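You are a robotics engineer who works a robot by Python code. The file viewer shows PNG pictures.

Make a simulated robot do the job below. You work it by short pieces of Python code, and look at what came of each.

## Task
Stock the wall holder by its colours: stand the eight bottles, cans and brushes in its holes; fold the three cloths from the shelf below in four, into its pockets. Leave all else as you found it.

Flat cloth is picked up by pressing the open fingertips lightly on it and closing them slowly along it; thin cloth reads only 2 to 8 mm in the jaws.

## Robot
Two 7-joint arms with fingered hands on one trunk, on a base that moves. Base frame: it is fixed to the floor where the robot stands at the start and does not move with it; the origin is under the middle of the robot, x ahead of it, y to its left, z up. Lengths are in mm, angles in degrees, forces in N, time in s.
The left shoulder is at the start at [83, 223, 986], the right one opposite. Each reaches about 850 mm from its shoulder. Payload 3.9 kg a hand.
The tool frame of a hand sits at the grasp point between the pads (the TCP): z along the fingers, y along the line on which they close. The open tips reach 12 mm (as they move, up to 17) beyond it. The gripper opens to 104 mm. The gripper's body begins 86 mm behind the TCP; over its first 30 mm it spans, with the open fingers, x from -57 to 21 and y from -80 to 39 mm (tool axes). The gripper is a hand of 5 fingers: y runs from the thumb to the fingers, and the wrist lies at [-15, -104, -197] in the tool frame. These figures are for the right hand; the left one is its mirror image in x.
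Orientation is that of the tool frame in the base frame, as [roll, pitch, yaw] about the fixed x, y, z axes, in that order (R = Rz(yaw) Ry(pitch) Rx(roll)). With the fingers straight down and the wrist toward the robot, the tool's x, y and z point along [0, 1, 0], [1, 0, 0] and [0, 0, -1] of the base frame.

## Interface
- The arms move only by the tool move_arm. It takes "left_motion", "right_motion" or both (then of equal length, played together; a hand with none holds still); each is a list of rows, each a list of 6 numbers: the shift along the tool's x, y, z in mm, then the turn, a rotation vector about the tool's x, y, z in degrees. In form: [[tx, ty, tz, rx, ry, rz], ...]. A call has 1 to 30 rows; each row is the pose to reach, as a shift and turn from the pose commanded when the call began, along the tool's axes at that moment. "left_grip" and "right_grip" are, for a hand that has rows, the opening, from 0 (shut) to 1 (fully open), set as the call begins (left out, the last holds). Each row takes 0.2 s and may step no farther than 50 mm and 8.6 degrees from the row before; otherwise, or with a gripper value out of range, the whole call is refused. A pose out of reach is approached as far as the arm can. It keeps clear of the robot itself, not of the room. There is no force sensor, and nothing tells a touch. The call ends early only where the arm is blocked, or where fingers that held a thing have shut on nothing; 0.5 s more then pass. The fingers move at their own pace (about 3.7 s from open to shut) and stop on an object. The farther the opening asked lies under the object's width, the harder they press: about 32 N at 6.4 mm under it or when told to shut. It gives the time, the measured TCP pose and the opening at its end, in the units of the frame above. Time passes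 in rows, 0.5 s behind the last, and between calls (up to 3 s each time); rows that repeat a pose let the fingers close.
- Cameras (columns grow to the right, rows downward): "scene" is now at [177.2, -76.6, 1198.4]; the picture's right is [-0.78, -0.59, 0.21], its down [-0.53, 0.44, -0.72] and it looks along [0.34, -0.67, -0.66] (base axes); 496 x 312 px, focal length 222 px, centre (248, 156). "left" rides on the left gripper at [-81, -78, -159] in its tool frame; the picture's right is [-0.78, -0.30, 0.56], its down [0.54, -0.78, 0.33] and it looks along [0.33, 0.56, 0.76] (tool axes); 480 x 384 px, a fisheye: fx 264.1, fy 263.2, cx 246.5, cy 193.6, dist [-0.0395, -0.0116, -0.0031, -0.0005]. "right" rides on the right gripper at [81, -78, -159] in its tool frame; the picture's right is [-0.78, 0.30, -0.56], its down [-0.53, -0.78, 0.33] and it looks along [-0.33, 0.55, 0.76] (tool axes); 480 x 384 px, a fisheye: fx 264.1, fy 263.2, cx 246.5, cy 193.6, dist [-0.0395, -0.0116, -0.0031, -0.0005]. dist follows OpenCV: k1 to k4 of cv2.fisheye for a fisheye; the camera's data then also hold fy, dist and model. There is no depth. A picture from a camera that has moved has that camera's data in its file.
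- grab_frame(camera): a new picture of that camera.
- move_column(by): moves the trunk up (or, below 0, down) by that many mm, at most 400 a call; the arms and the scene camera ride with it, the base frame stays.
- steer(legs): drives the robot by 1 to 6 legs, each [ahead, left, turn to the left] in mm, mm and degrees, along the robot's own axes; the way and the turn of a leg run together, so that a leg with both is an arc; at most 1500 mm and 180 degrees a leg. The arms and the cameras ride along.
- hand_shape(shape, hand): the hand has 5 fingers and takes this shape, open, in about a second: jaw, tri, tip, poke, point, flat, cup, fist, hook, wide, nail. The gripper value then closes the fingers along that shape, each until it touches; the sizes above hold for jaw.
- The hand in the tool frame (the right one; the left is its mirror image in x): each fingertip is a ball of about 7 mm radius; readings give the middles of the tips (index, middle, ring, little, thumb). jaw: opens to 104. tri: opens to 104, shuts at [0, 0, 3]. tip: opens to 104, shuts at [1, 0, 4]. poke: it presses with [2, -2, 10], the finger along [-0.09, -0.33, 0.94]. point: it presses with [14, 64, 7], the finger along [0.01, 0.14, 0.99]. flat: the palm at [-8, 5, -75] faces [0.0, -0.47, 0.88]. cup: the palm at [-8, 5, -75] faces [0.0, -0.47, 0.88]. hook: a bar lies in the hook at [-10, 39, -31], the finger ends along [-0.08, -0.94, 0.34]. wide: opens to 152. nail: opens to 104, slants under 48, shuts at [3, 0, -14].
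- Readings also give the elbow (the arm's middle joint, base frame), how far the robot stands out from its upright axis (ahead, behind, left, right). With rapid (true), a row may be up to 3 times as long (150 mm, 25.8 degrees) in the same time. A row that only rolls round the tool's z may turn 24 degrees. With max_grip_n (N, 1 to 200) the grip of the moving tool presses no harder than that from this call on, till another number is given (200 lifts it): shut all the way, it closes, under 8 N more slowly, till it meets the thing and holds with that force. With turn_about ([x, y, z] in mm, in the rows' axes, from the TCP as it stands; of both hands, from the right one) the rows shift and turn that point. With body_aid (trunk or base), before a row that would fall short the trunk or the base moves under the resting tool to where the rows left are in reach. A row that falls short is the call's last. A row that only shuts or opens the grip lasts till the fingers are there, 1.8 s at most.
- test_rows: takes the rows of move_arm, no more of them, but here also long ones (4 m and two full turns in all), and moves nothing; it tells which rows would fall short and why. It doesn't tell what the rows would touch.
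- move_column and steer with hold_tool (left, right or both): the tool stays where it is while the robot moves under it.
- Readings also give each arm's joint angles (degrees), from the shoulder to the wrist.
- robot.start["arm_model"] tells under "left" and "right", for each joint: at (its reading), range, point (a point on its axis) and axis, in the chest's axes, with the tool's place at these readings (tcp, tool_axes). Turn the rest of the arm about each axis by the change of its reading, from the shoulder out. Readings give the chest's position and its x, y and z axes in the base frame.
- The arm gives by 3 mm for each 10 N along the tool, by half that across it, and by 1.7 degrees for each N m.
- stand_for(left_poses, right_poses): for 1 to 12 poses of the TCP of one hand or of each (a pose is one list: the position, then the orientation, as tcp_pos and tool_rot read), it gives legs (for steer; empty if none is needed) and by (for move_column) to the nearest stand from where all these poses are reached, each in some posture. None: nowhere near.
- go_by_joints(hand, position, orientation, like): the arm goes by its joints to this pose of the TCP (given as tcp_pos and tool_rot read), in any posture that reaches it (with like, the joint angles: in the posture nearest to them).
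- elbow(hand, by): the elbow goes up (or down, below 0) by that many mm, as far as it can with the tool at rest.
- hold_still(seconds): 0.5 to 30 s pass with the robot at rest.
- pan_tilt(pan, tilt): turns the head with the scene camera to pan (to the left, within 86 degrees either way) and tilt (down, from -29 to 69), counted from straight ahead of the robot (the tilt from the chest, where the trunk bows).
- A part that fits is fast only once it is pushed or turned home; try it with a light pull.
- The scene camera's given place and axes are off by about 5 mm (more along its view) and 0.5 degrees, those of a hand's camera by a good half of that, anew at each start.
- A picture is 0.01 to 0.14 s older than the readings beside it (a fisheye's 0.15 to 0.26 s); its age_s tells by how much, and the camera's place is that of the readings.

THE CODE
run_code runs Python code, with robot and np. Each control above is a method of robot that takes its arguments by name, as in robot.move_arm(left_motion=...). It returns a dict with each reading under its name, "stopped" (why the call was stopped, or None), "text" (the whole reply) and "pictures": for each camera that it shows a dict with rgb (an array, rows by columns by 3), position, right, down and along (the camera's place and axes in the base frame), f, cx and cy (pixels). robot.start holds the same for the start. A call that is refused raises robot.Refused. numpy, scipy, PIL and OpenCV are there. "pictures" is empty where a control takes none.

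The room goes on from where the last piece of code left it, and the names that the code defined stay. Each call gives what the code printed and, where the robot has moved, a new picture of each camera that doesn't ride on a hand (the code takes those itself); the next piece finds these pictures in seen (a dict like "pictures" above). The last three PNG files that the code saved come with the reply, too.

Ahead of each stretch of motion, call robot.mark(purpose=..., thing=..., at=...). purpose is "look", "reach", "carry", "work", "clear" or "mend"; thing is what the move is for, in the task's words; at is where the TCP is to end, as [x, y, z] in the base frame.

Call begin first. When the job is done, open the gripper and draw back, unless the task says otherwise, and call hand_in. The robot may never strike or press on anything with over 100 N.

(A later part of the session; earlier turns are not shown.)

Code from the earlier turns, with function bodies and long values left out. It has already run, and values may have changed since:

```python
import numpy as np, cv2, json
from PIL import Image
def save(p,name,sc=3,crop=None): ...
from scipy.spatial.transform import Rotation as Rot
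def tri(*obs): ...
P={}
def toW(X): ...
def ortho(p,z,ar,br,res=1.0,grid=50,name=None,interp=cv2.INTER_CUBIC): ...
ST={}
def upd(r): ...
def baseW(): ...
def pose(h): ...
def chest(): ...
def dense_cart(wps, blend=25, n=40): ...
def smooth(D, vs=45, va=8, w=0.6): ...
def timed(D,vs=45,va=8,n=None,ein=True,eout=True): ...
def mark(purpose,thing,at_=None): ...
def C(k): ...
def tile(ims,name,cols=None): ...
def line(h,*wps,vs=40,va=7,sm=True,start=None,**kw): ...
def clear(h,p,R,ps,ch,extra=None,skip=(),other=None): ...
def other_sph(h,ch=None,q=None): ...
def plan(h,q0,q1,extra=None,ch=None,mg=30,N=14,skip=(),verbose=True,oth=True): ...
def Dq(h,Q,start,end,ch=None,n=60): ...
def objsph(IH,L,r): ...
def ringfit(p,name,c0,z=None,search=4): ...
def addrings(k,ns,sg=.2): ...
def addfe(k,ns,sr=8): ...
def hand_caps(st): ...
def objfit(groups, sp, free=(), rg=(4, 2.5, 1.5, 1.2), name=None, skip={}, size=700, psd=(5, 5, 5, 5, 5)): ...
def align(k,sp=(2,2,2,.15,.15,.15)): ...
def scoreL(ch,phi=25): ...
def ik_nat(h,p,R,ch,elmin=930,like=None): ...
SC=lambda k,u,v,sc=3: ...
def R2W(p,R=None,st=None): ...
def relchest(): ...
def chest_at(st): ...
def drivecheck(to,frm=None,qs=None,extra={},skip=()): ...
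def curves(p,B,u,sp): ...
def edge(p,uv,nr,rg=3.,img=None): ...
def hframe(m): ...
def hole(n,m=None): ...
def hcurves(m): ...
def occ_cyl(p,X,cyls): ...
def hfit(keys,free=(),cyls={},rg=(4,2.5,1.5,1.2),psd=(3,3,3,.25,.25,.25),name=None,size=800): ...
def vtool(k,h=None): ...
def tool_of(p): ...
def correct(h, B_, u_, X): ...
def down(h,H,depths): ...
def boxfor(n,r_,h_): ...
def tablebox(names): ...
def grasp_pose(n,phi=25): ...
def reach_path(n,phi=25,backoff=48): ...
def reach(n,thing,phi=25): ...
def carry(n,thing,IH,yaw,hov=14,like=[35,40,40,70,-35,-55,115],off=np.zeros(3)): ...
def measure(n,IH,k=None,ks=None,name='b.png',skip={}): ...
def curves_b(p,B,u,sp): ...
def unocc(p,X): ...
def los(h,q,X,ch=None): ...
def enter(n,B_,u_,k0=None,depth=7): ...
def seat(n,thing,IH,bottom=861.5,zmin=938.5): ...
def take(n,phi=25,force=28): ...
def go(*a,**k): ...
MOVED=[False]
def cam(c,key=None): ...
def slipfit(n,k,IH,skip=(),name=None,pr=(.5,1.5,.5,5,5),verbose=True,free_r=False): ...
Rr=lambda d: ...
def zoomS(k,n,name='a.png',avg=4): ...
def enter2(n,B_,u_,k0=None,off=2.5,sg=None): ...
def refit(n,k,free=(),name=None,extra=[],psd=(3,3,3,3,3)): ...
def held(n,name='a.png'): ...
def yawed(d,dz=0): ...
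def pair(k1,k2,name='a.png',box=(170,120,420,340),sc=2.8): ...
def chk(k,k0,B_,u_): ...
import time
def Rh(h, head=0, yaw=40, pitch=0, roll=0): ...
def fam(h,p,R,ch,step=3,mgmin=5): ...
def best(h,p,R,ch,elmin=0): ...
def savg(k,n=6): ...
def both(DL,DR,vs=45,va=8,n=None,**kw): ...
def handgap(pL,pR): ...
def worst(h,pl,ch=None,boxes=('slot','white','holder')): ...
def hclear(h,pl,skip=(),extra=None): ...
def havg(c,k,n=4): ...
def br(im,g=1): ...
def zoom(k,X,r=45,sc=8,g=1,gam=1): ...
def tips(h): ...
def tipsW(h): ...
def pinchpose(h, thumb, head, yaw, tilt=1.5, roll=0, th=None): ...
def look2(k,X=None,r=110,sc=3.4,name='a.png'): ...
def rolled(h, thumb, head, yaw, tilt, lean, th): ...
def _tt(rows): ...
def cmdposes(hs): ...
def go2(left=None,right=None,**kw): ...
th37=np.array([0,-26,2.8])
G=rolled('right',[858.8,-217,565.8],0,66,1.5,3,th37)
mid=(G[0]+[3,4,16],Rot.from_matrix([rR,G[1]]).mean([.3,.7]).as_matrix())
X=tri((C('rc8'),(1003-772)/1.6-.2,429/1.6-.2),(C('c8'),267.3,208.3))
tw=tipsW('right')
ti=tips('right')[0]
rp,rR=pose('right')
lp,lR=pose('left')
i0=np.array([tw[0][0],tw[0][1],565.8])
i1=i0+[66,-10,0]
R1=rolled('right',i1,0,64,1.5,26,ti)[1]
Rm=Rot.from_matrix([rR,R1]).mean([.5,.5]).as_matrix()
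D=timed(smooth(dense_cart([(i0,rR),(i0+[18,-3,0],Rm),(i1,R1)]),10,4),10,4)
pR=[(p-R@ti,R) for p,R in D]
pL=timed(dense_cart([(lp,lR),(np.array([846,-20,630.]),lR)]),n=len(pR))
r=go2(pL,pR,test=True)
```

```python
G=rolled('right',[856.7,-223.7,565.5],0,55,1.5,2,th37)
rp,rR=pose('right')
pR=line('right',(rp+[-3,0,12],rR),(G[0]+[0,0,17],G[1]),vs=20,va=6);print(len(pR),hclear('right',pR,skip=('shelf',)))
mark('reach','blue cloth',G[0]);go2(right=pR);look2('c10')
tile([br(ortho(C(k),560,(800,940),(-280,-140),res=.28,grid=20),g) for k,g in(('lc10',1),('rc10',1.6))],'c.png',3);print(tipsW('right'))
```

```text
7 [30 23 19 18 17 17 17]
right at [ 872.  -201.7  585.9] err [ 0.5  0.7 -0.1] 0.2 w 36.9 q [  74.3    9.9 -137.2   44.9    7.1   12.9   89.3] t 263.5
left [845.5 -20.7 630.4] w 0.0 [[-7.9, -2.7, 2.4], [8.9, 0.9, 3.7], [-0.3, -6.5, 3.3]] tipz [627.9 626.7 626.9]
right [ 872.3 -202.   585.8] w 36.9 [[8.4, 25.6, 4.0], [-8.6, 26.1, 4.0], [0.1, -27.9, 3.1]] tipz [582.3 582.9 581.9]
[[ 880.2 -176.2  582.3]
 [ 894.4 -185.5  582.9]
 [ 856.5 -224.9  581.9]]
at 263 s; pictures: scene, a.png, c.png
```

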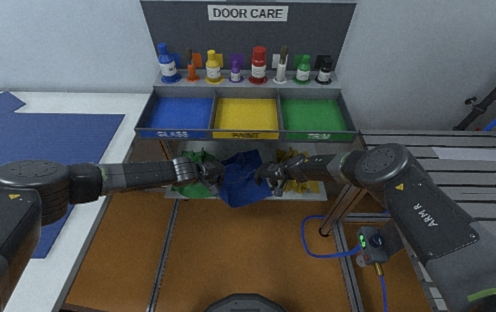

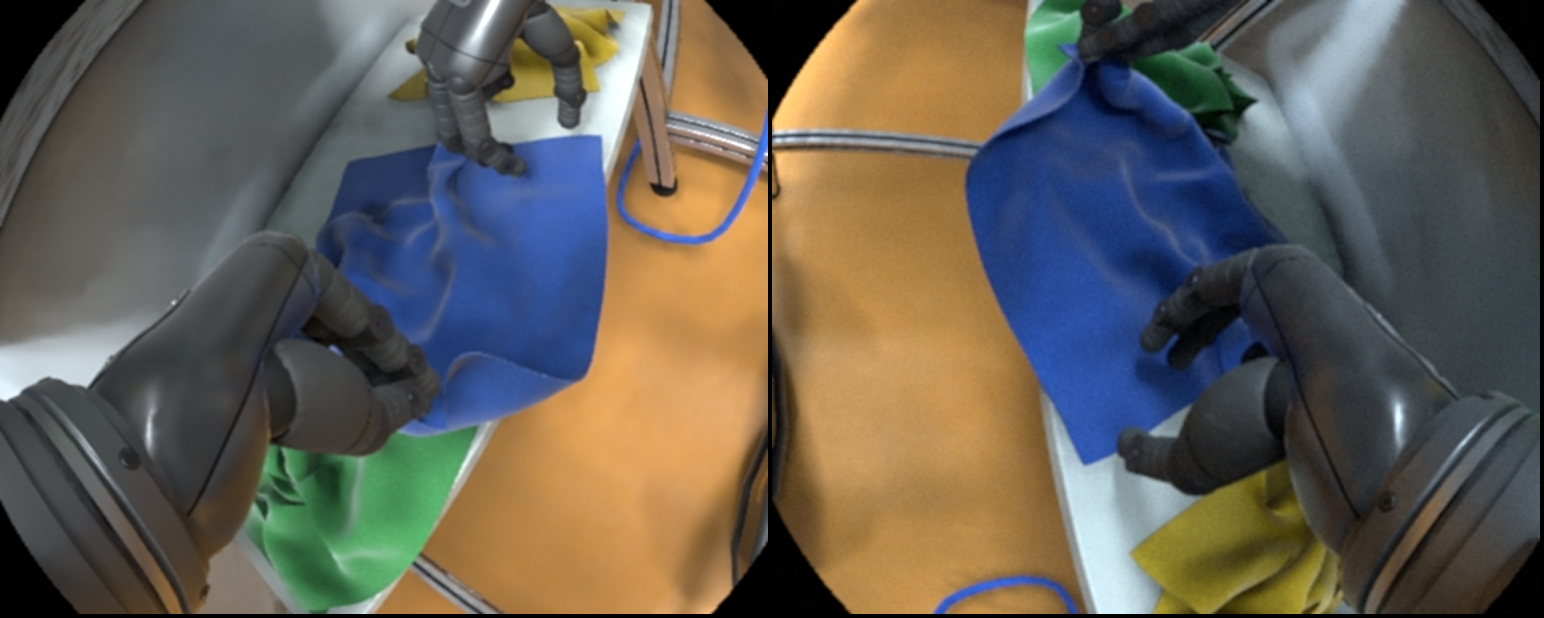

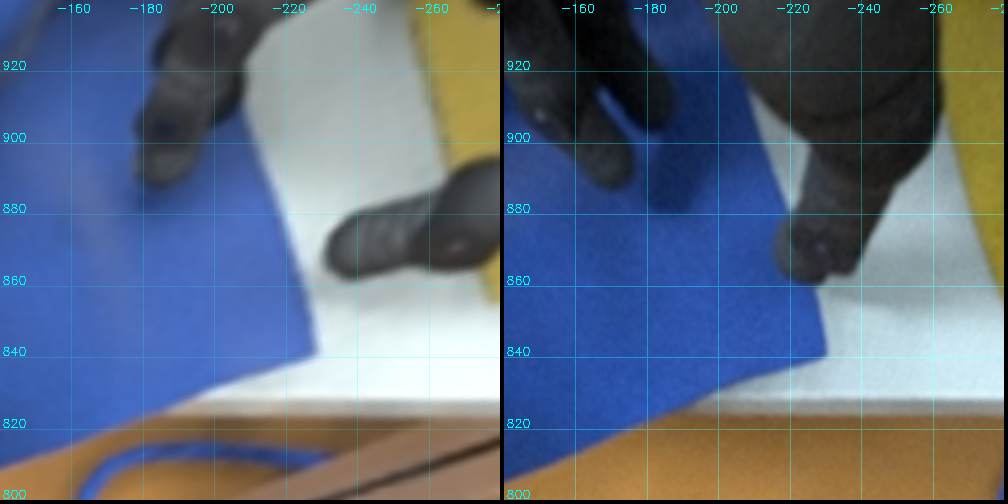

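```python
G=rolled('right',[845.8,-221.3,565.5],0,55,1.5,2,th37)
pR=line('right',(G[0]+[0,0,8],G[1]),G,vs=9,va=6)
mark('reach','blue cloth',G[0]);go2(right=pR);havg('right','rc11',1);print(tipsW('right'))
go2(right=[(G[0]+[0,0,1],G[1])]*8,rg=0,max_grip_n=200);look2('c12');print(tipsW('right'))
tile([zoom('rc11',G[0],60,6,1.6),zoom('rc12',G[0],60,6,1.6)],'b.png',2)
```

```text
right at [ 861.2 -199.9  572.5] err [0.6 0.1 3.5] 0.3 w 37.7 q [  72.4    9.9 -136.2   44.7    6.9   11.6   88.1] t 264.9
[[ 869.6 -174.5  568.6]
 [ 883.8 -183.9  569.3]
 [ 847.2 -223.5  569.4]]
right at [ 862.1 -199.5  573.2] err [1.5 0.5 3.2] 0.2 w 0.0 q [  72.3   10.  -135.8   44.7    6.9   11.7   87.7] t 267.0
left [845.9 -20.3 630.4] w 0.0 [[-7.9, -2.7, 2.4], [8.9, 0.9, 3.7], [-0.3, -6.5, 3.3]] tipz [627.9 626.7 626.9]
right [ 862.  -199.4  571.4] w 0.0 [[8.6, -1.0, 3.2], [-8.0, 0.0, 4.8], [-1.3, -8.3, 3.8]] tipz [567.9 566.9 567.4]
[[ 854.5 -195.3  567.9]
 [ 868.8 -204.   566.9]
 [ 858.5 -207.   567.4]]
at 268 s; pictures: scene, a.png, b.png
```

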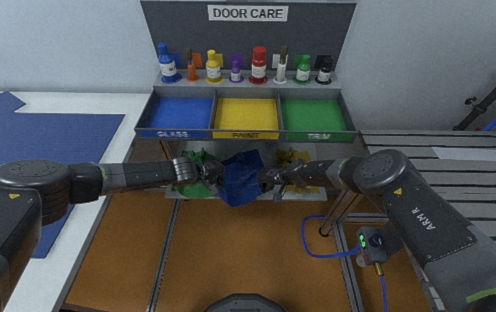

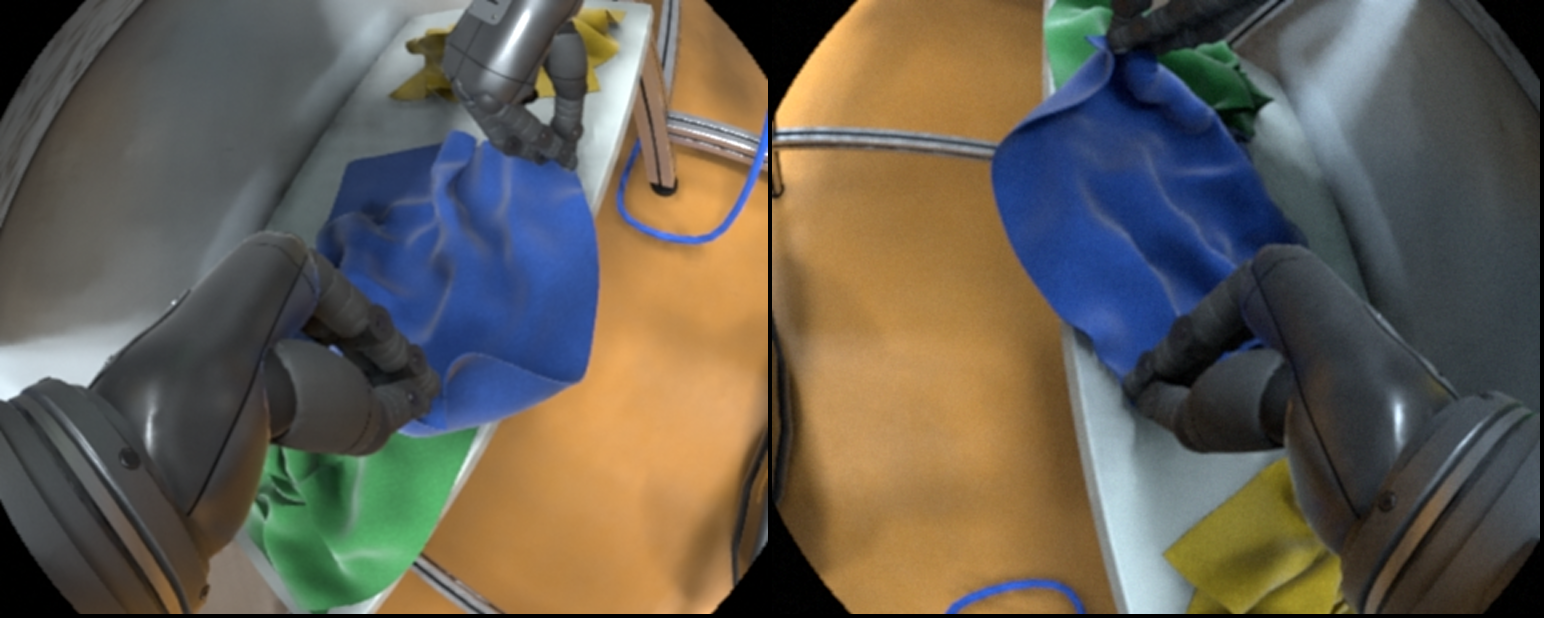

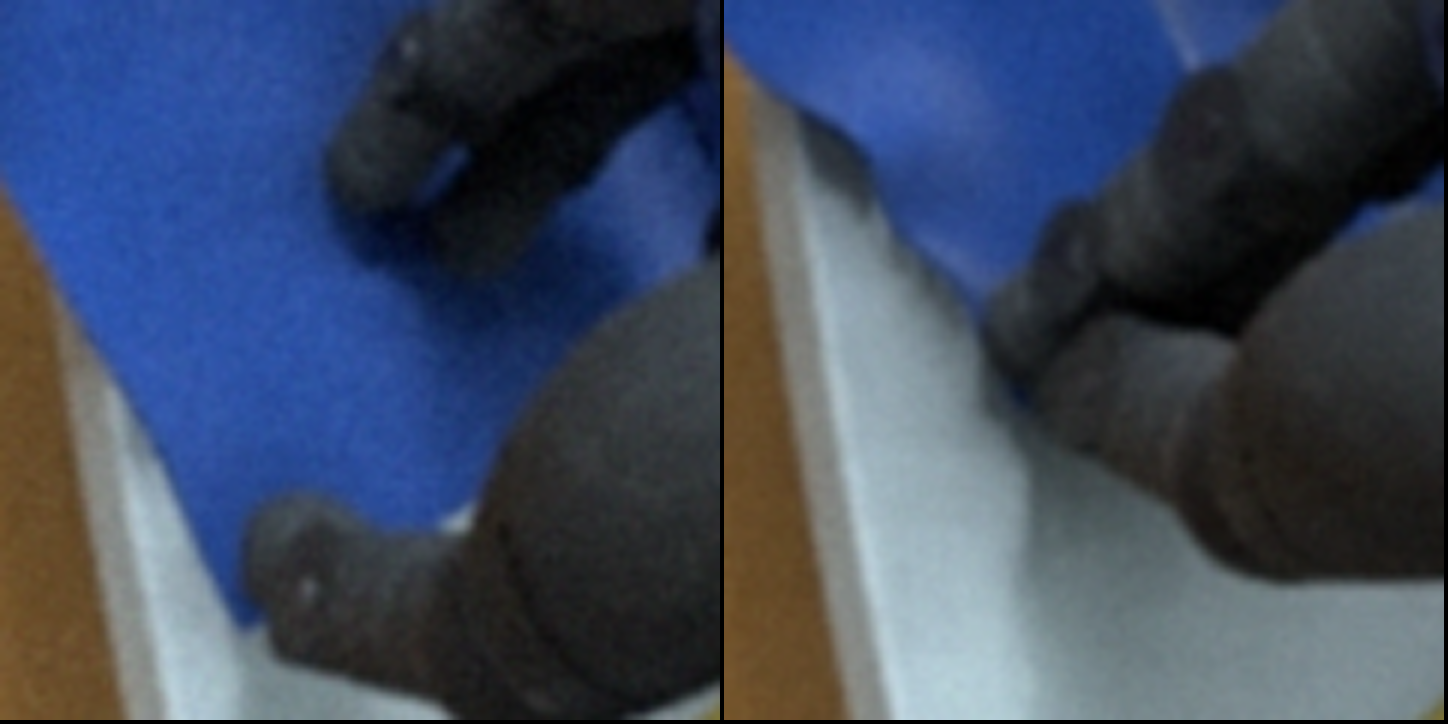

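```python
lp,lR=pose('left');rp,rR=pose('right')
A_L=(np.array([765,-18,720.]),Rh('left',0,40));A_R=(np.array([765,-238,720.]),Rh('right',0,45))
DL=smooth(dense_cart([(lp,lR),(np.array([825,-19,640.]),lR),(np.array([780,-18,670.]),A_L[1]),A_L]),25,6,w=.8)
DR=smooth(dense_cart([(rp,rR),(rp+[-6,-3,18],rR),(np.array([795,-228,640.]),Rh('right',0,50)),A_R]),25,6,w=.6)
pL,pR=both(DL,DR,25,6);print(len(pL),hclear('left',pL,skip=('shelf',)),hclear('right',pR,skip=('shelf',)),[round(np.linalg.norm(a[0]-b[0])) for a,b in zip(pL,pR)])
r=go2(pL,pR,test=True)
if r['text'].startswith('every'):
    mark('carry','blue cloth',A_R[0]);go2(pL,pR);look2('c13');savg('c13');save(P['c13'],'b.png',6,(170,130,330,240))
```

```text
10 [42 47 54 61 62 62 60 60 56 55] [31 28 36 49 58 62 57 57 56 54] [190, 192, 198, 204, 210, 214, 216, 218, 219, 220]
every row is in reach
left fingertips at the last pose, as now bent (base frame): [[704.0, -280.0, 718.0], [721.0, -275.0, 716.0], [732.0, -262.0, 785.0], [742.0, -255.0, 790.0], [710.0, -273.0, 717.0]]
right fingertips at the last pose, as now bent (base frame): [[632.0, -478.0, 715.0], [639.0, -494.0, 714.0], [641.0, -511.0, 777.0], [645.0, -522.0, 784.0], [635.0, -487.0, 716.0]]
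left at [765.5 -18.2 720.5] err [ 0.5 -0.2  0.5] 0.3 w 0.0 q [  76.2   42.4 -105.9  102.8   41.9  -35.8   44.4] t 270.2
right at [ 763.7 -238.7  717.8] err [-1.3 -0.7 -2.2] 0.2 w 0.0 q [ 101.5   29.2 -144.   102.    14.1  -16.8   92.8] t 270.2
left [764.9 -18.4 720.6] w 0.0 [[-7.9, -2.7, 2.4], [8.9, 0.9, 3.7], [-0.3, -6.5, 3.3]] tipz [718.2 716.9 717.3]
right [ 764.1 -238.9  717.9] w 0.0 [[9.9, 3.4, 4.5], [-11.3, 0.4, 3.1], [-0.1, -1.4, -0.4]] tipz [713.4 714.7 718.3]
at 271 s; pictures: scene, a.png, b.png
```

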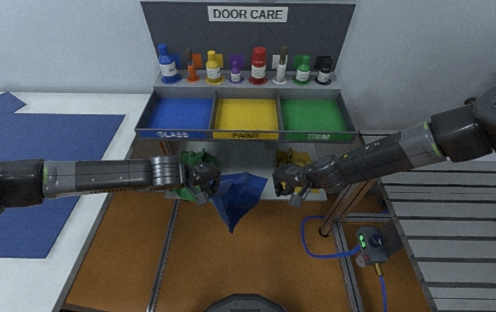

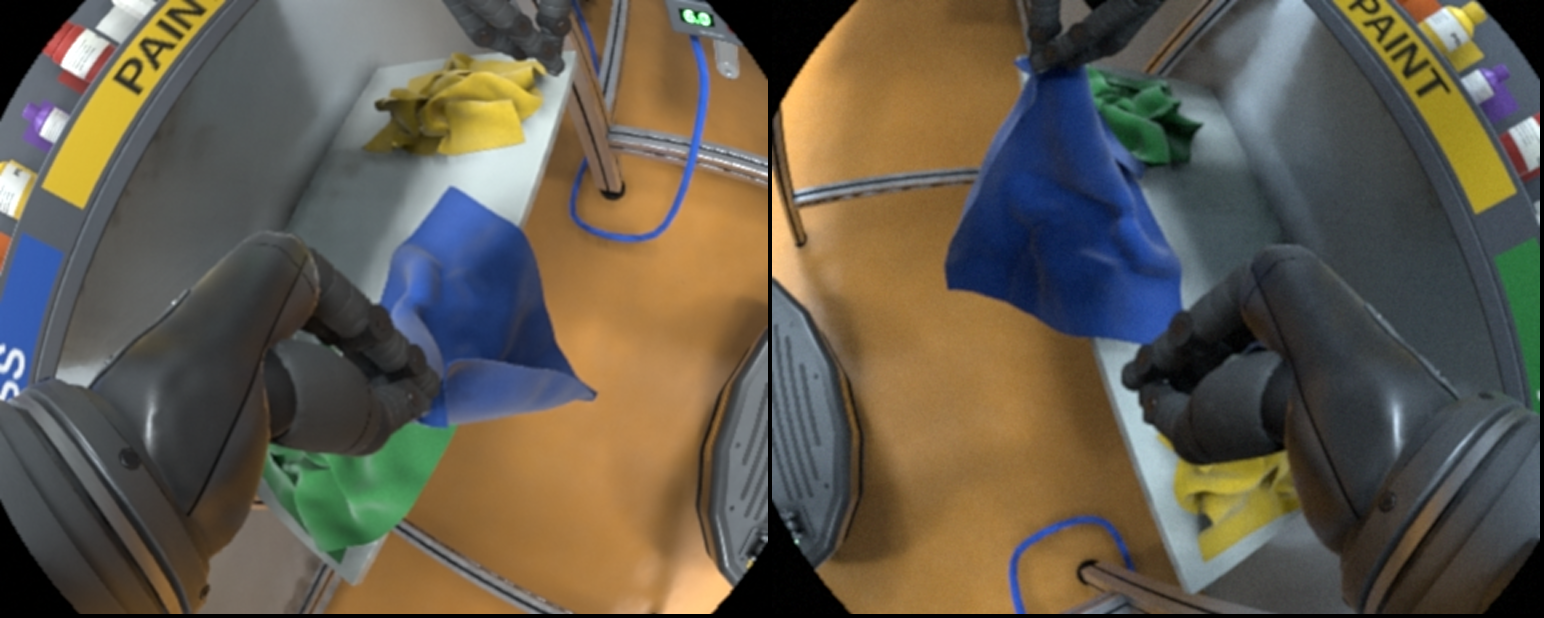

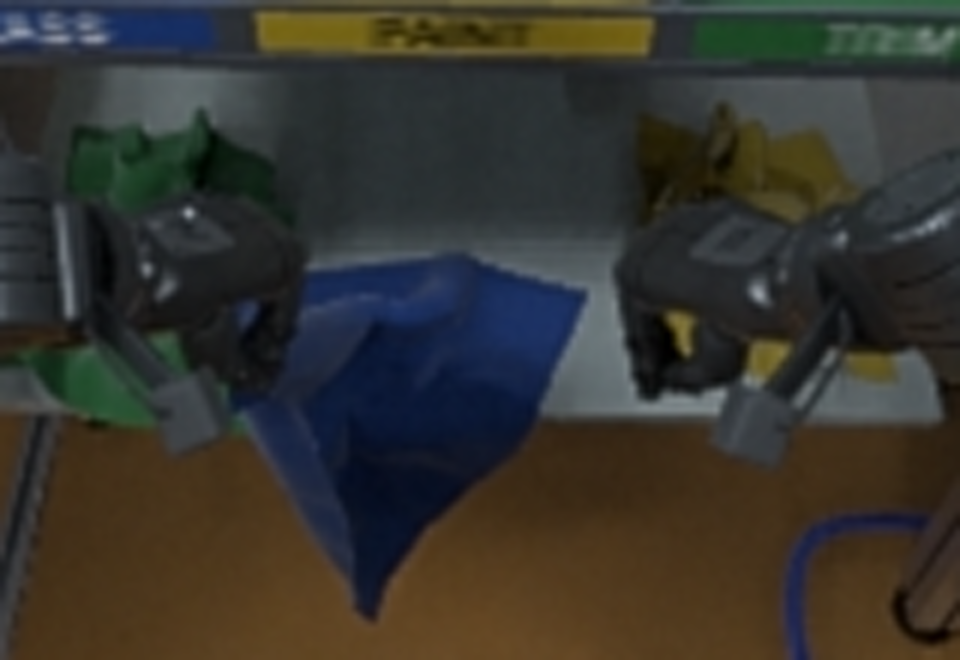

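```python
tile([zoom('lc12',[862,-199,575],28,13,1.2,.7),zoom('rc12',[862,-199,575],34,10.7,1.8,.7),zoom('rc13',pose('left')[0],28,13,1.8,.7),zoom('lc13',pose('right')[0],28,13,1.2,.7)],'a.png',2)
X=tri((C('lc13'),597/1.6-.2,397/1.6-.2),(C('rc13'),(947-772)/1.6-.2,288/1.6-.2),(C('c13'),170+371/6-.4,130+620/6-.4));print(toW(X[0]),X[1])
print(robot.start['text'][:1500] if 'text' in robot.start else '')
```

```text
[730.5 -67.4 445.4] [1.7, 1.3, 2.4]
time_s: 0.0
left_tcp_pos: [500.6, -40.5, 1043.8]
left_tool_rot: [-179.9, 0.0, 90.1]
left_grip_width: 103.7
left_shape: jaw
left_fingertips: [[-6.1, 57.7, 2.9], [10.6, 60.0, 3.6], [28.6, 59.8, -0.1], [42.7, 57.3, -19.4], [-0.1, -59.2, 1.9]]
left_joint angles: [137.3, 11.1, -81.1, 90.4, 85.5, -98.0, 78.7]
left_elbow: [357.0, 267.0, 1163.0]
right_tcp_pos: [312.8, -480.3, 1031.2]
right_tool_rot: [-179.9, -0.1, 90.1]
right_grip_width: 103.7
right_shape: jaw
right_fingertips: [[5.6, 58.1, 2.9], [-11.2, 58.8, 4.5], [-28.1, 59.2, 0.1], [-42.8, 57.1, -19.2], [-0.1, -58.5, 2.1]]
right_joint angles: [69.5, 130.6, -28.1, 112.3, 125.0, -72.3, 0.2]
right_elbow: [-74.0, -478.0, 1120.0]
trunk travel left (down, up): [-120.0, 271.0]
robot x, y, heading: [-1.4, 0.3, -0.0]
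stands out: [580.0, 440.0, 330.0, 560.0]
chest position: [45.7, -2.0, 995.9]
chest axes: [[0.9659, 0.0005, -0.2589], [0.0, 1.0, 0.002], [0.2589, -0.002, 0.9659]]
head pan, tilt: [-53.7, 33.2]
at 271 s; pictures: a.png
```

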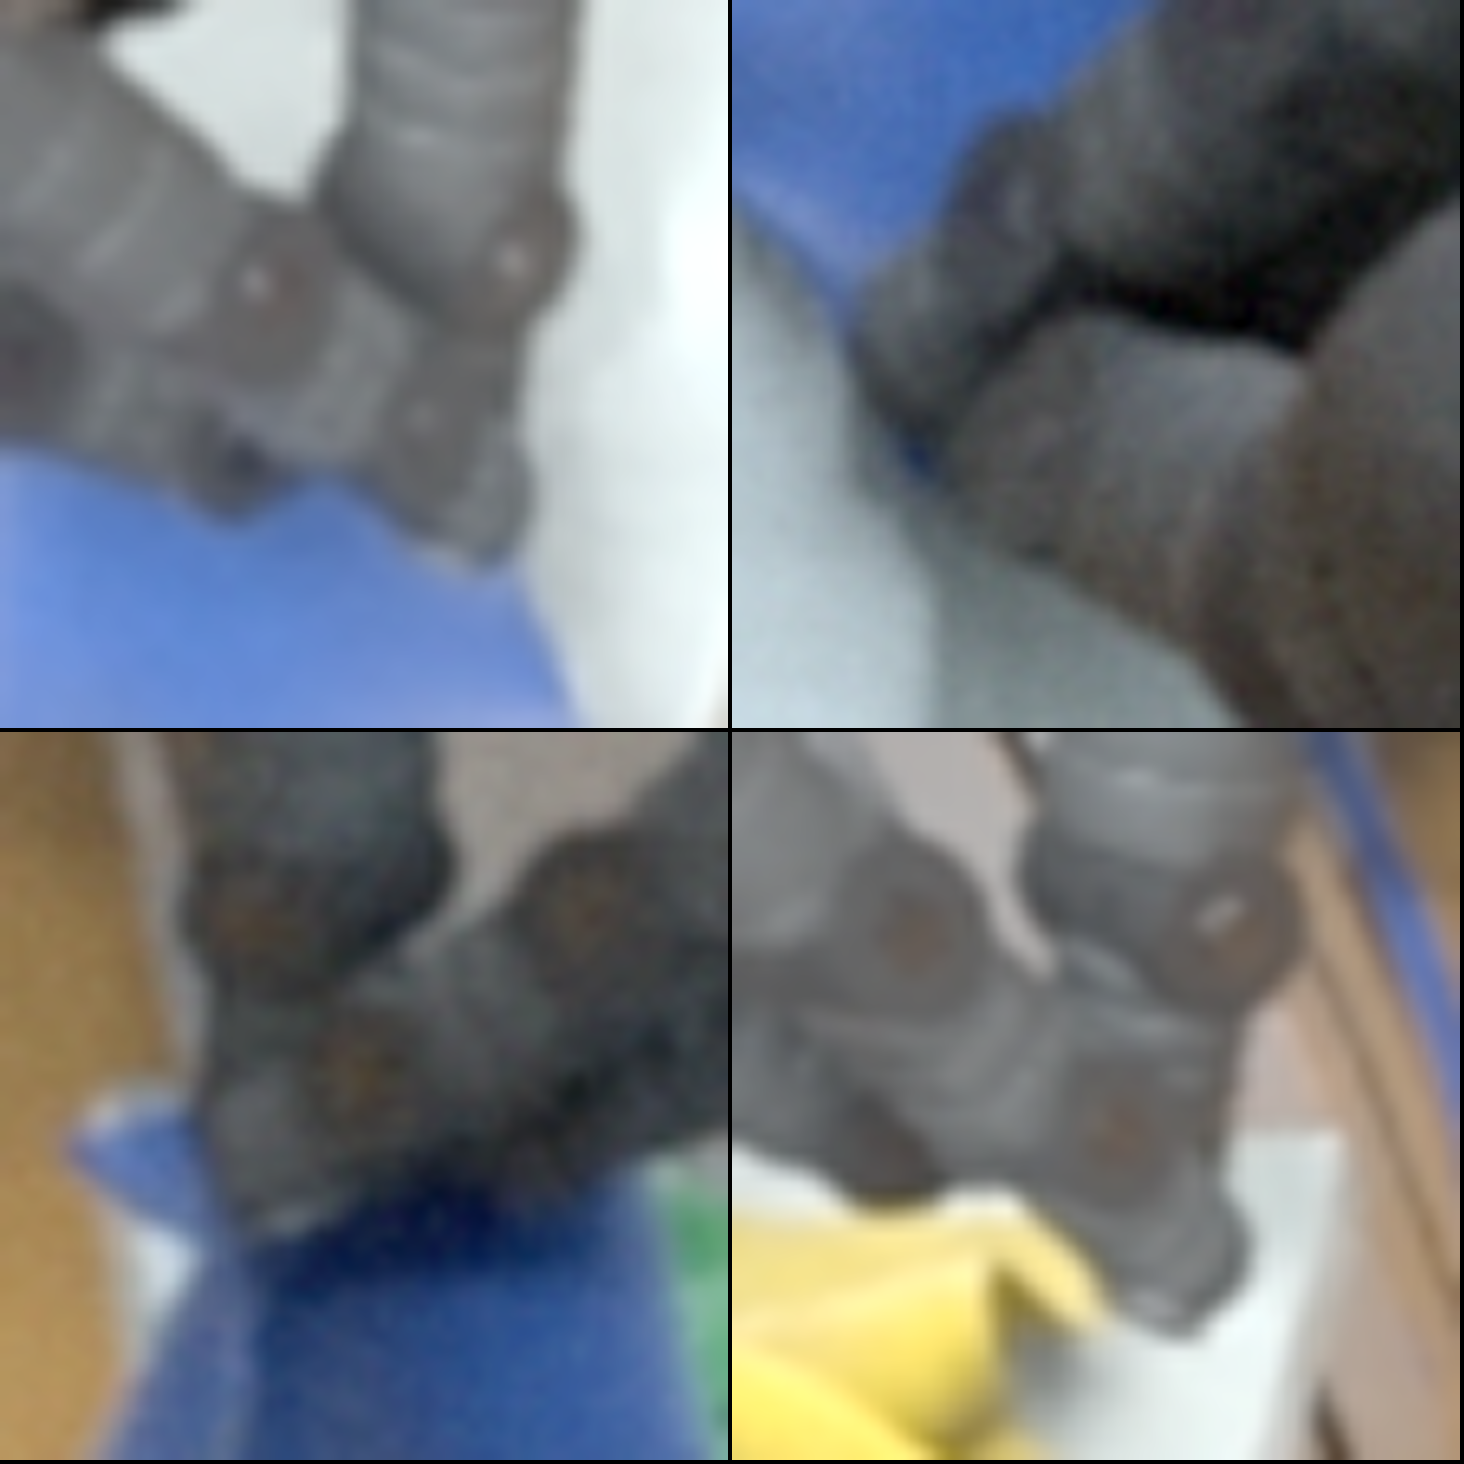

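```python
lp,lR=pose('left');rp,rR=pose('right')
B_L=R2W([480,70,1235],Rh('left',0,35));B_R=R2W([465,-290,1010],Rh('right',0,30));print(B_L[0],B_R[0])
DL=smooth(dense_cart([(lp,lR),(np.array([768,-30,900.]),lR),B_L]),30,6,w=1.5)
DR=smooth(dense_cart([(rp,rR),(np.array([762,-310,860.]),Rh('right',0,35)),B_R]),30,6,w=1.5)
pL,pR=both(DL,DR,30,6);print(len(pL),hclear('left',pL),hclear('right',pR),handgap(pL,pR))
r=go2(pL,pR,test=True)
if r['text'].startswith('every'):
    mark('mend','blue cloth',B_L[0]);go2(pL,pR,rg=.5);look2('c14');savg('c14');save(P['c14'],'b.png',3)
```

```text
[ 779.3  -54.2 1235. ] [ 767.4 -414.3 1010. ]
20 [ 48  37  32  31  31  40  47  54  71  94 119 145 173 201 229 257 286 309 323 329] [ 52  44  37  34  35  35  36  37  40  48  49  50  54  61  70  82  94 105 112 115] [132 138 147 156 163 170 178 186 195 205 216 228 240 253 266 279 289 297 301 303]
every row is in reach
left fingertips at the last pose, as now bent (base frame): [[705.0, -319.0, 1233.0], [722.0, -313.0, 1231.0], [731.0, -299.0, 1300.0], [740.0, -291.0, 1305.0], [710.0, -312.0, 1232.0]]
right fingertips at the last pose, as now bent (base frame): [[580.0, -641.0, 1006.0], [584.0, -663.0, 1006.0], [578.0, -677.0, 1071.0], [579.0, -688.0, 1077.0], [577.0, -653.0, 1010.0]]
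left at [ 779.4  -54.  1235.3] err [0.1 0.2 0.3] 0.2 w 0.0 q [128.6  31.8 -82.8  86.6 103.3 -81.8  25.9] t 275.9
right at [ 767.7 -414.2 1009.4] err [ 0.3  0.1 -0.6] 0.1 w 52.3 q [ 129.4   71.4 -117.1  112.5   96.   -55.3   10.5] t 275.9
left [ 778.7  -54.4 1235.4] w 0.0 [[-7.9, -2.7, 2.4], [8.9, 0.9, 3.7], [-0.3, -6.5, 3.3]] tipz [1233.  1231.7 1232.1]
right [ 767.7 -414.4 1009.3] w 52.3 [[8.2, 33.2, 4.0], [-8.2, 33.0, 2.9], [0.6, -34.1, 2.4]] tipz [1005.3 1006.4 1006.8]
at 279 s; pictures: scene, a.png, b.png
```

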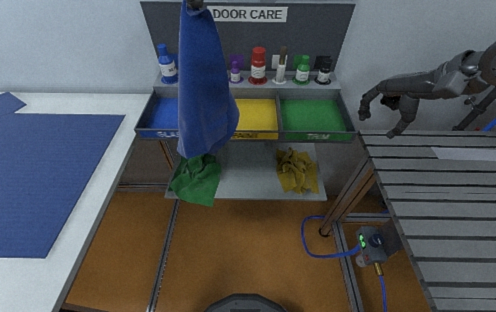

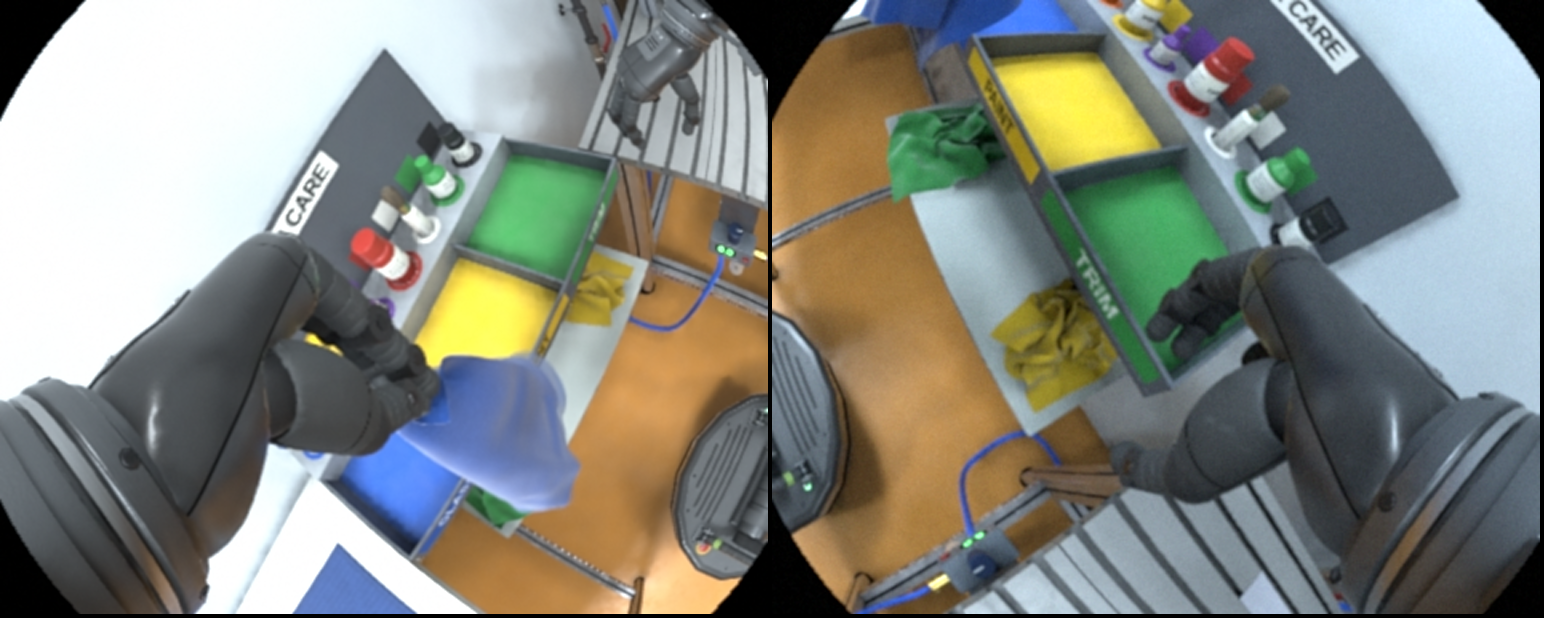

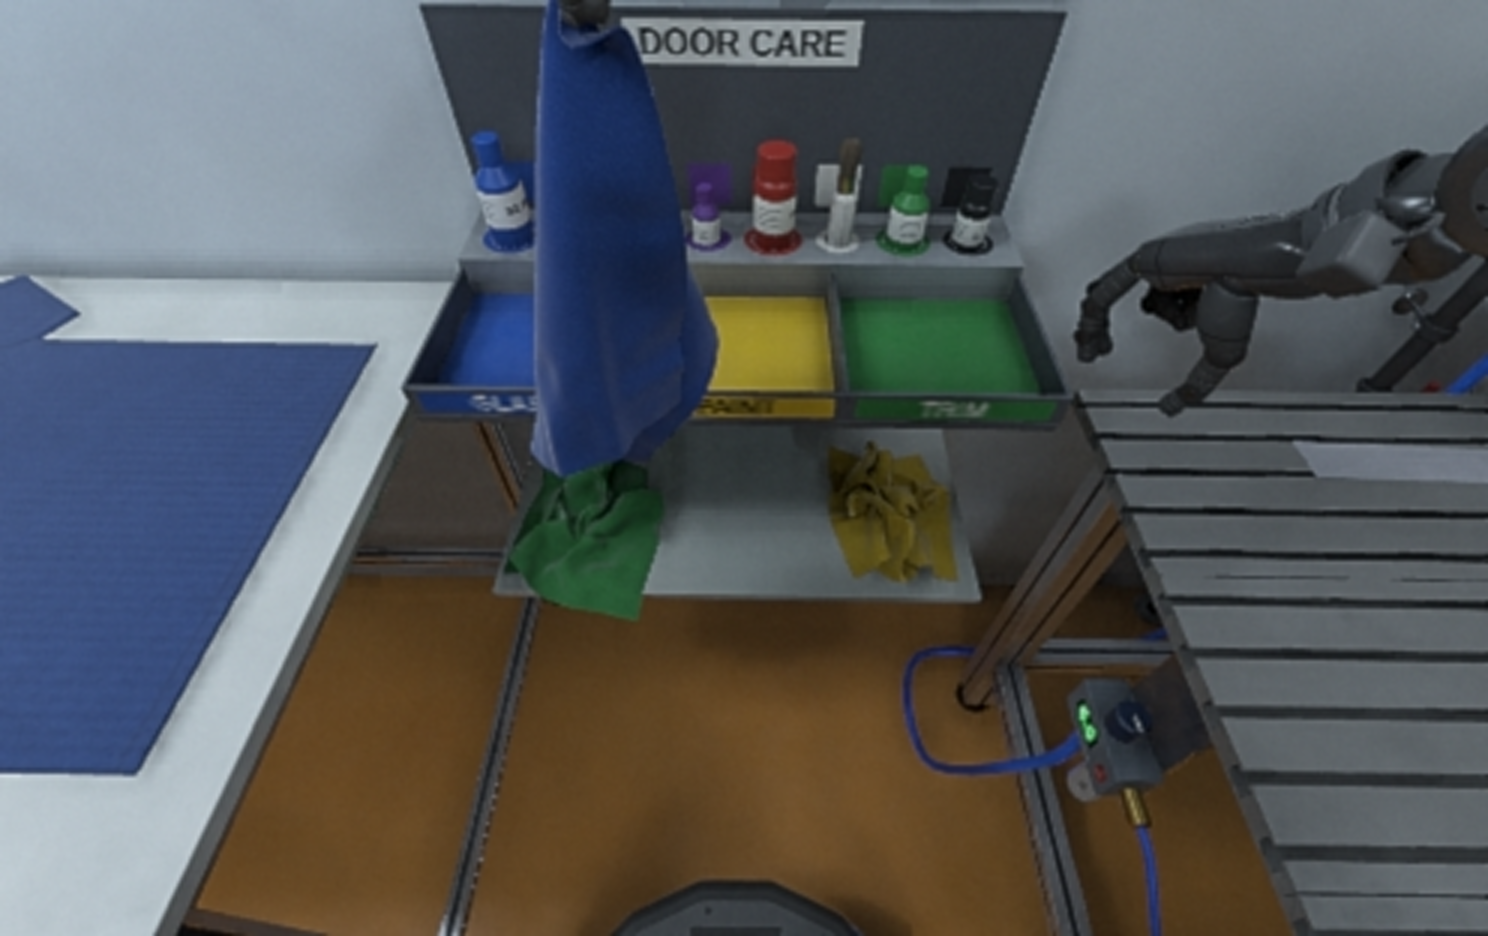

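```python
ims=[ortho(C('c13'),560,(740,1100),(-60,230),res=.8,grid=50),ortho(C('c14'),560,(740,1100),(-60,230),res=.8,grid=50)]
for i in range(2):
    time.sleep(1.5);savg('c15',3);print(ST['time_s']);ims.append(ortho(C('c15'),560,(740,1100),(-60,230),res=.8,grid=50))
tile([br(x,1.8) for x in ims],'a.png',4);save(P['c15'],'b.png',3)
```

```text
275.9
275.9
at 279 s; pictures: a.png, b.png
```

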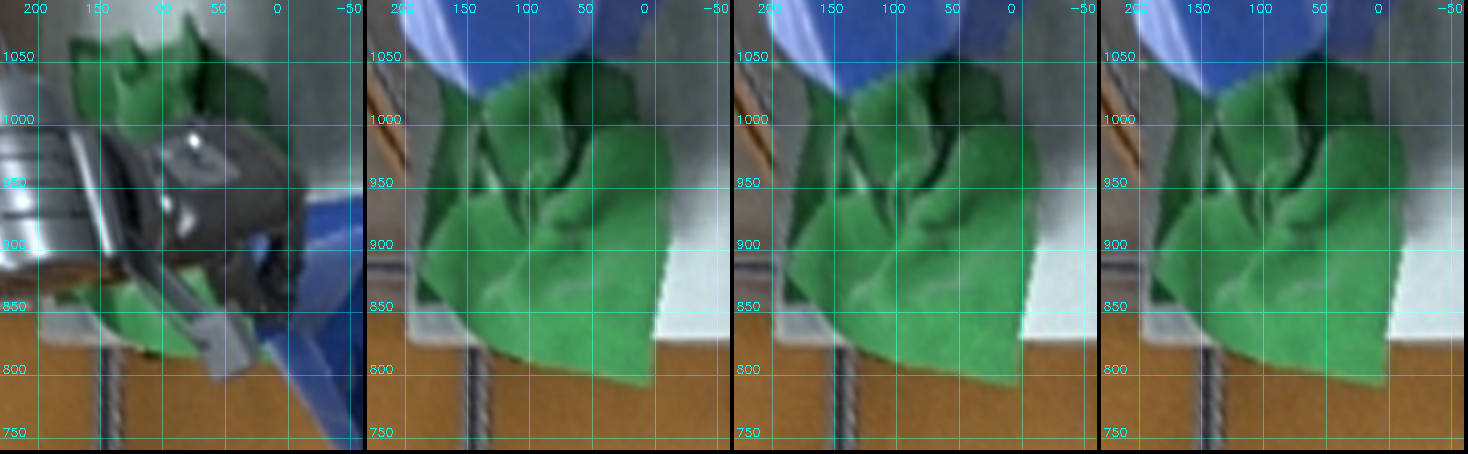

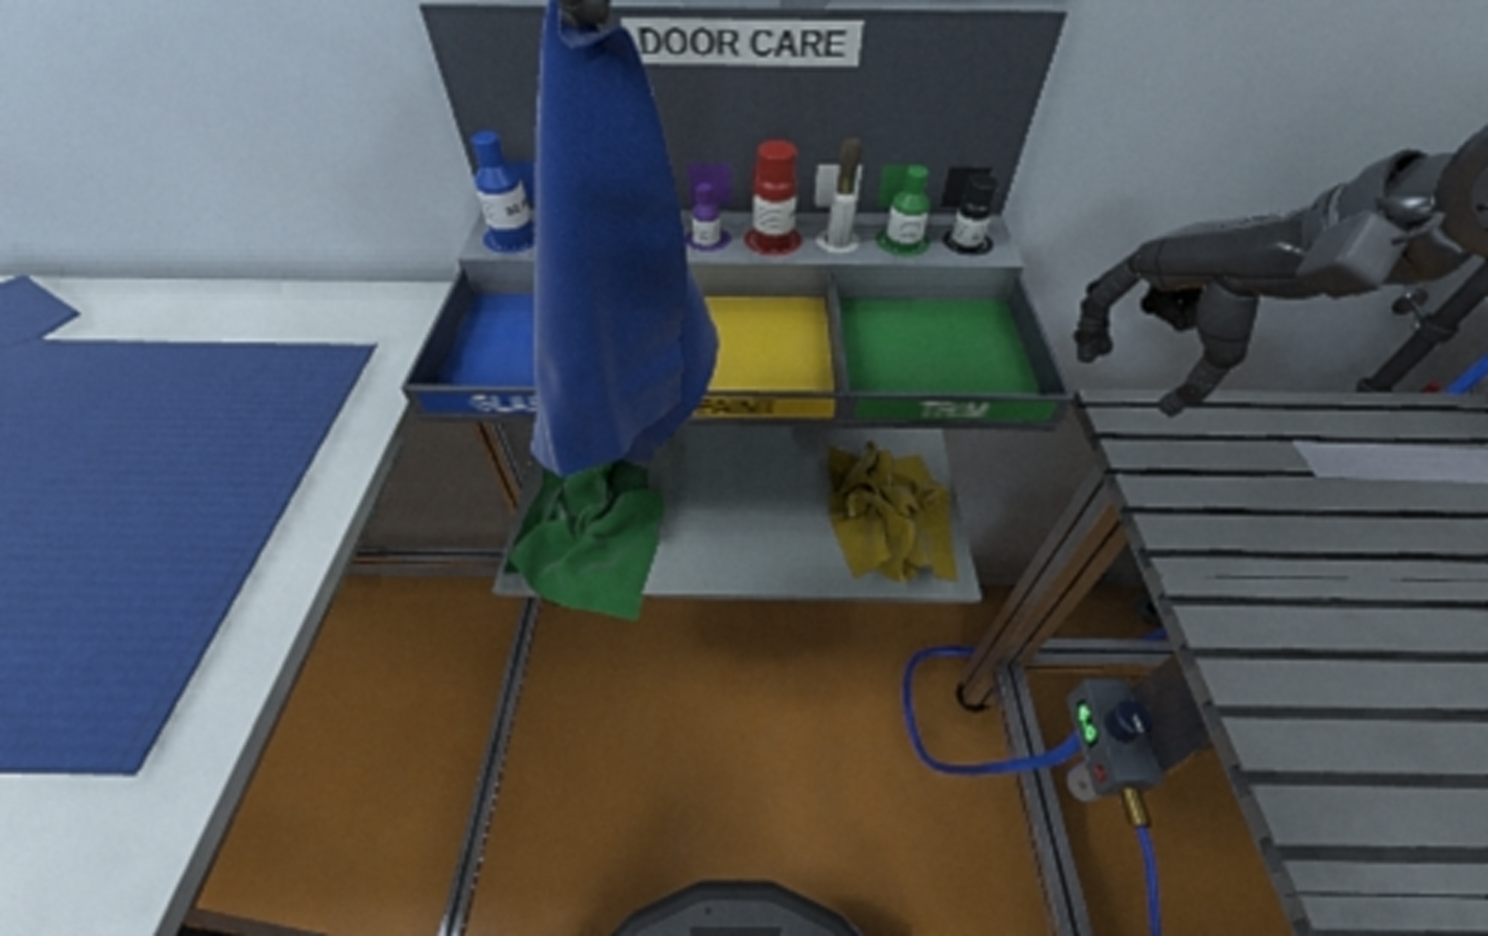

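```python
mark('look','green cloth');upd(robot.hold_still(seconds=2));savg('c16');havg('right','rc16')
tile([br(ortho(C(k),560,(740,1100),(-60,230),res=.75,grid=50),g) for k,g in(('c15',1.8),('c16',1.8),('rc14',1.5),('rc16',1.5))],'a.png',4)
d=np.abs(P['c16']['rgb'].astype(float)-P['c15']['rgb']).sum(2);Image.fromarray(cv2.resize(np.clip(d*5,0,255).astype(np.uint8),None,fx=3,fy=3)).save('b.png')
```

```text
at 281 s; pictures: scene, a.png, b.png
```

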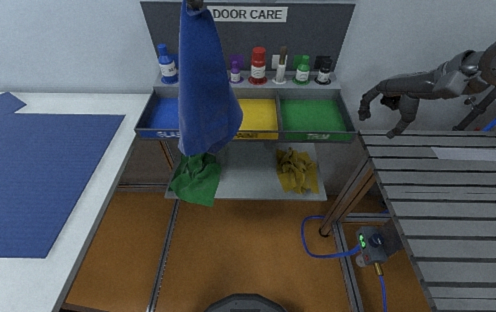

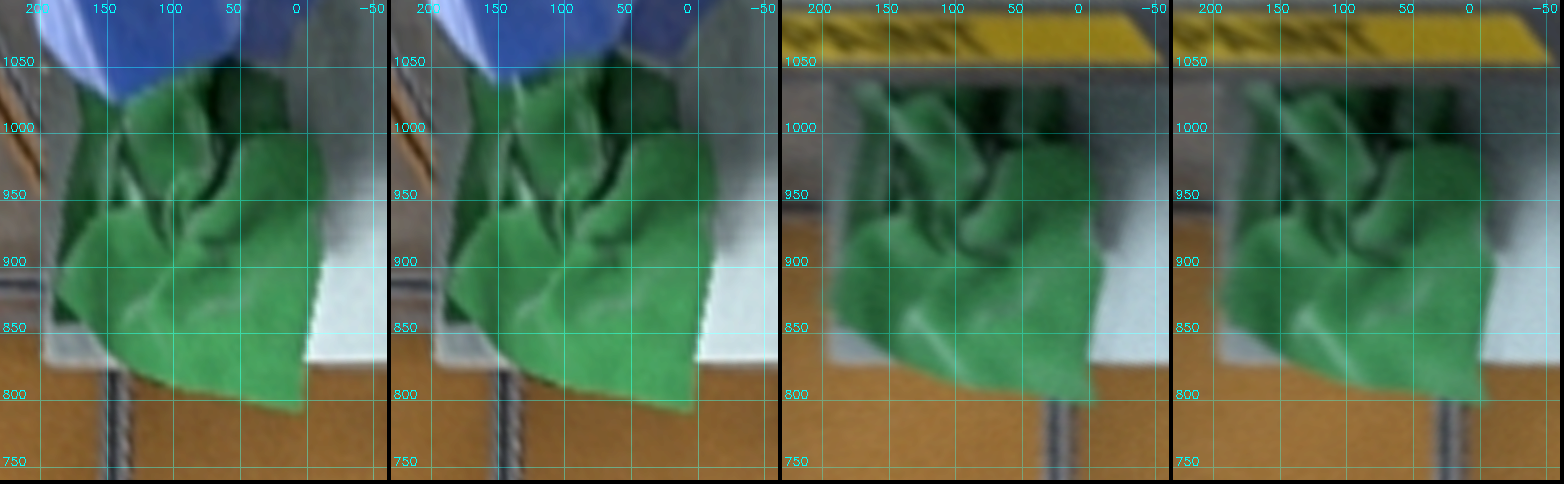

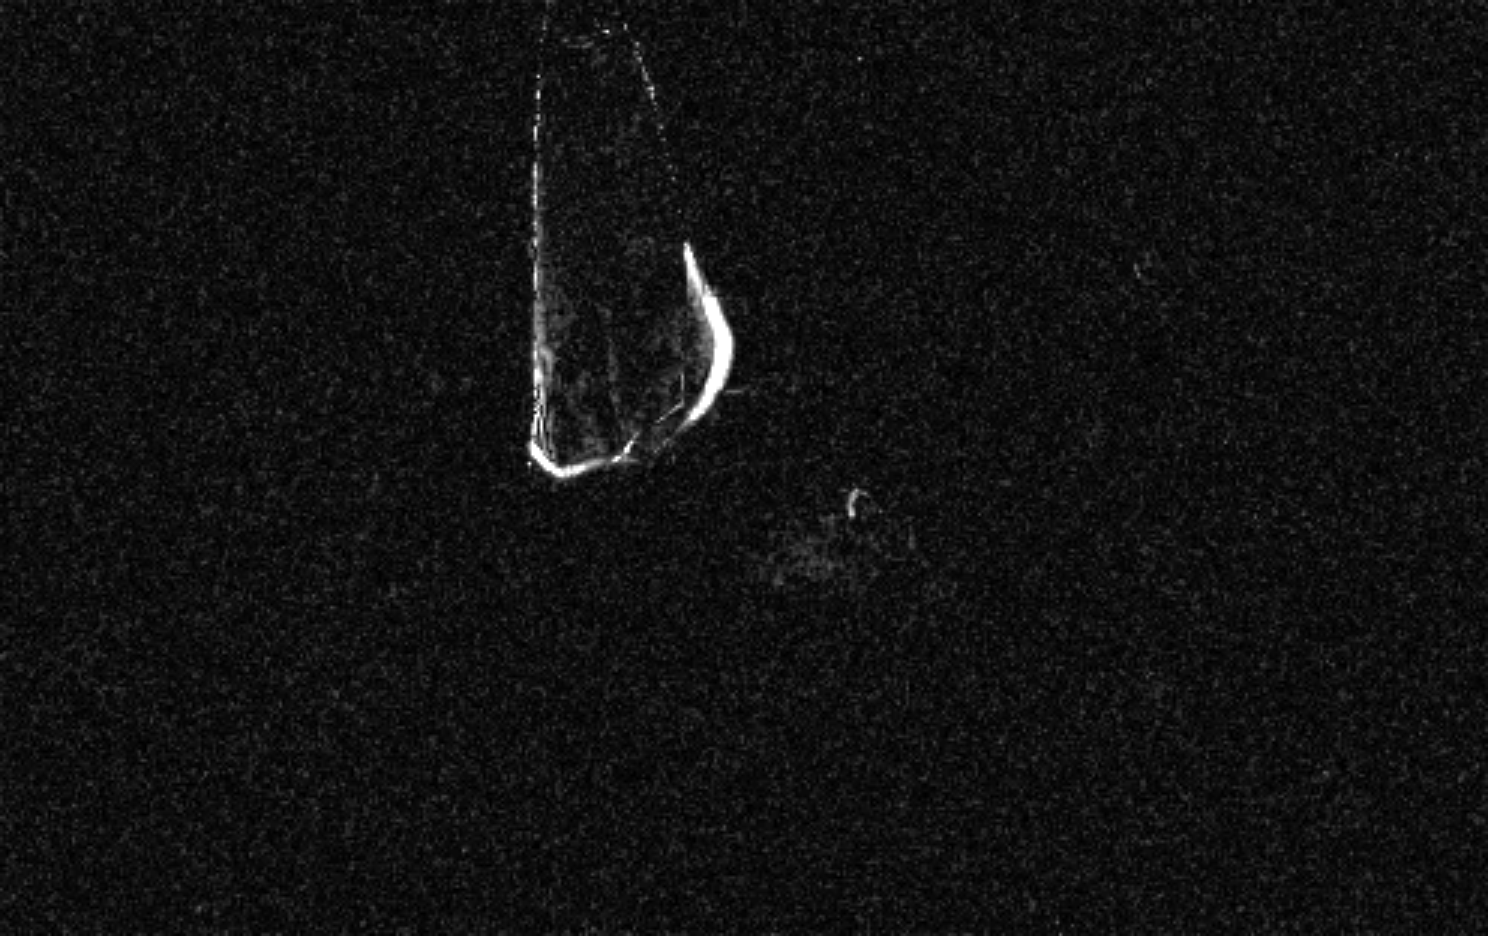

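```python
S_T=np.array([430,-195,-78.]);lg=drivecheck(S_T)
mark('carry','blue cloth',R2W([480,70,1235],st=S_T));upd(robot.steer(legs=[lg]));MOVED[0]=True;print(baseW(),tips('left').tolist())
look2('t0');savg('t0');save(P['t0'],'b.png',3)
ortho(C('t0'),799.3,(200,900),(-1050,-480),res=.9,grid=50,name='c.png');
```

```text
leg [155.0, 31.9, -78.5] min clear L,R,base,torso [236. 116.  55.  11.] at [10  0 12 11]
[ 422.4 -198.1  -80.8] [[-7.9, -2.7, 2.4], [8.9, 0.9, 3.7], [-0.2, -5.1, 3.9]]
left [ 568.8 -662.  1235.2] w 0.0 [[-7.9, -2.7, 2.4], [8.9, 0.9, 3.7], [-0.2, -5.1, 3.9]] tipz [1232.8 1231.5 1231.3]
right [ 211.3 -702.9 1009. ] w 52.3 [[8.2, 33.2, 4.0], [-8.2, 33.0, 2.9], [0.6, -34.1, 2.4]] tipz [1005.  1006.1 1006.5]
at 292 s; pictures: scene, a.png, b.png, c.png
```

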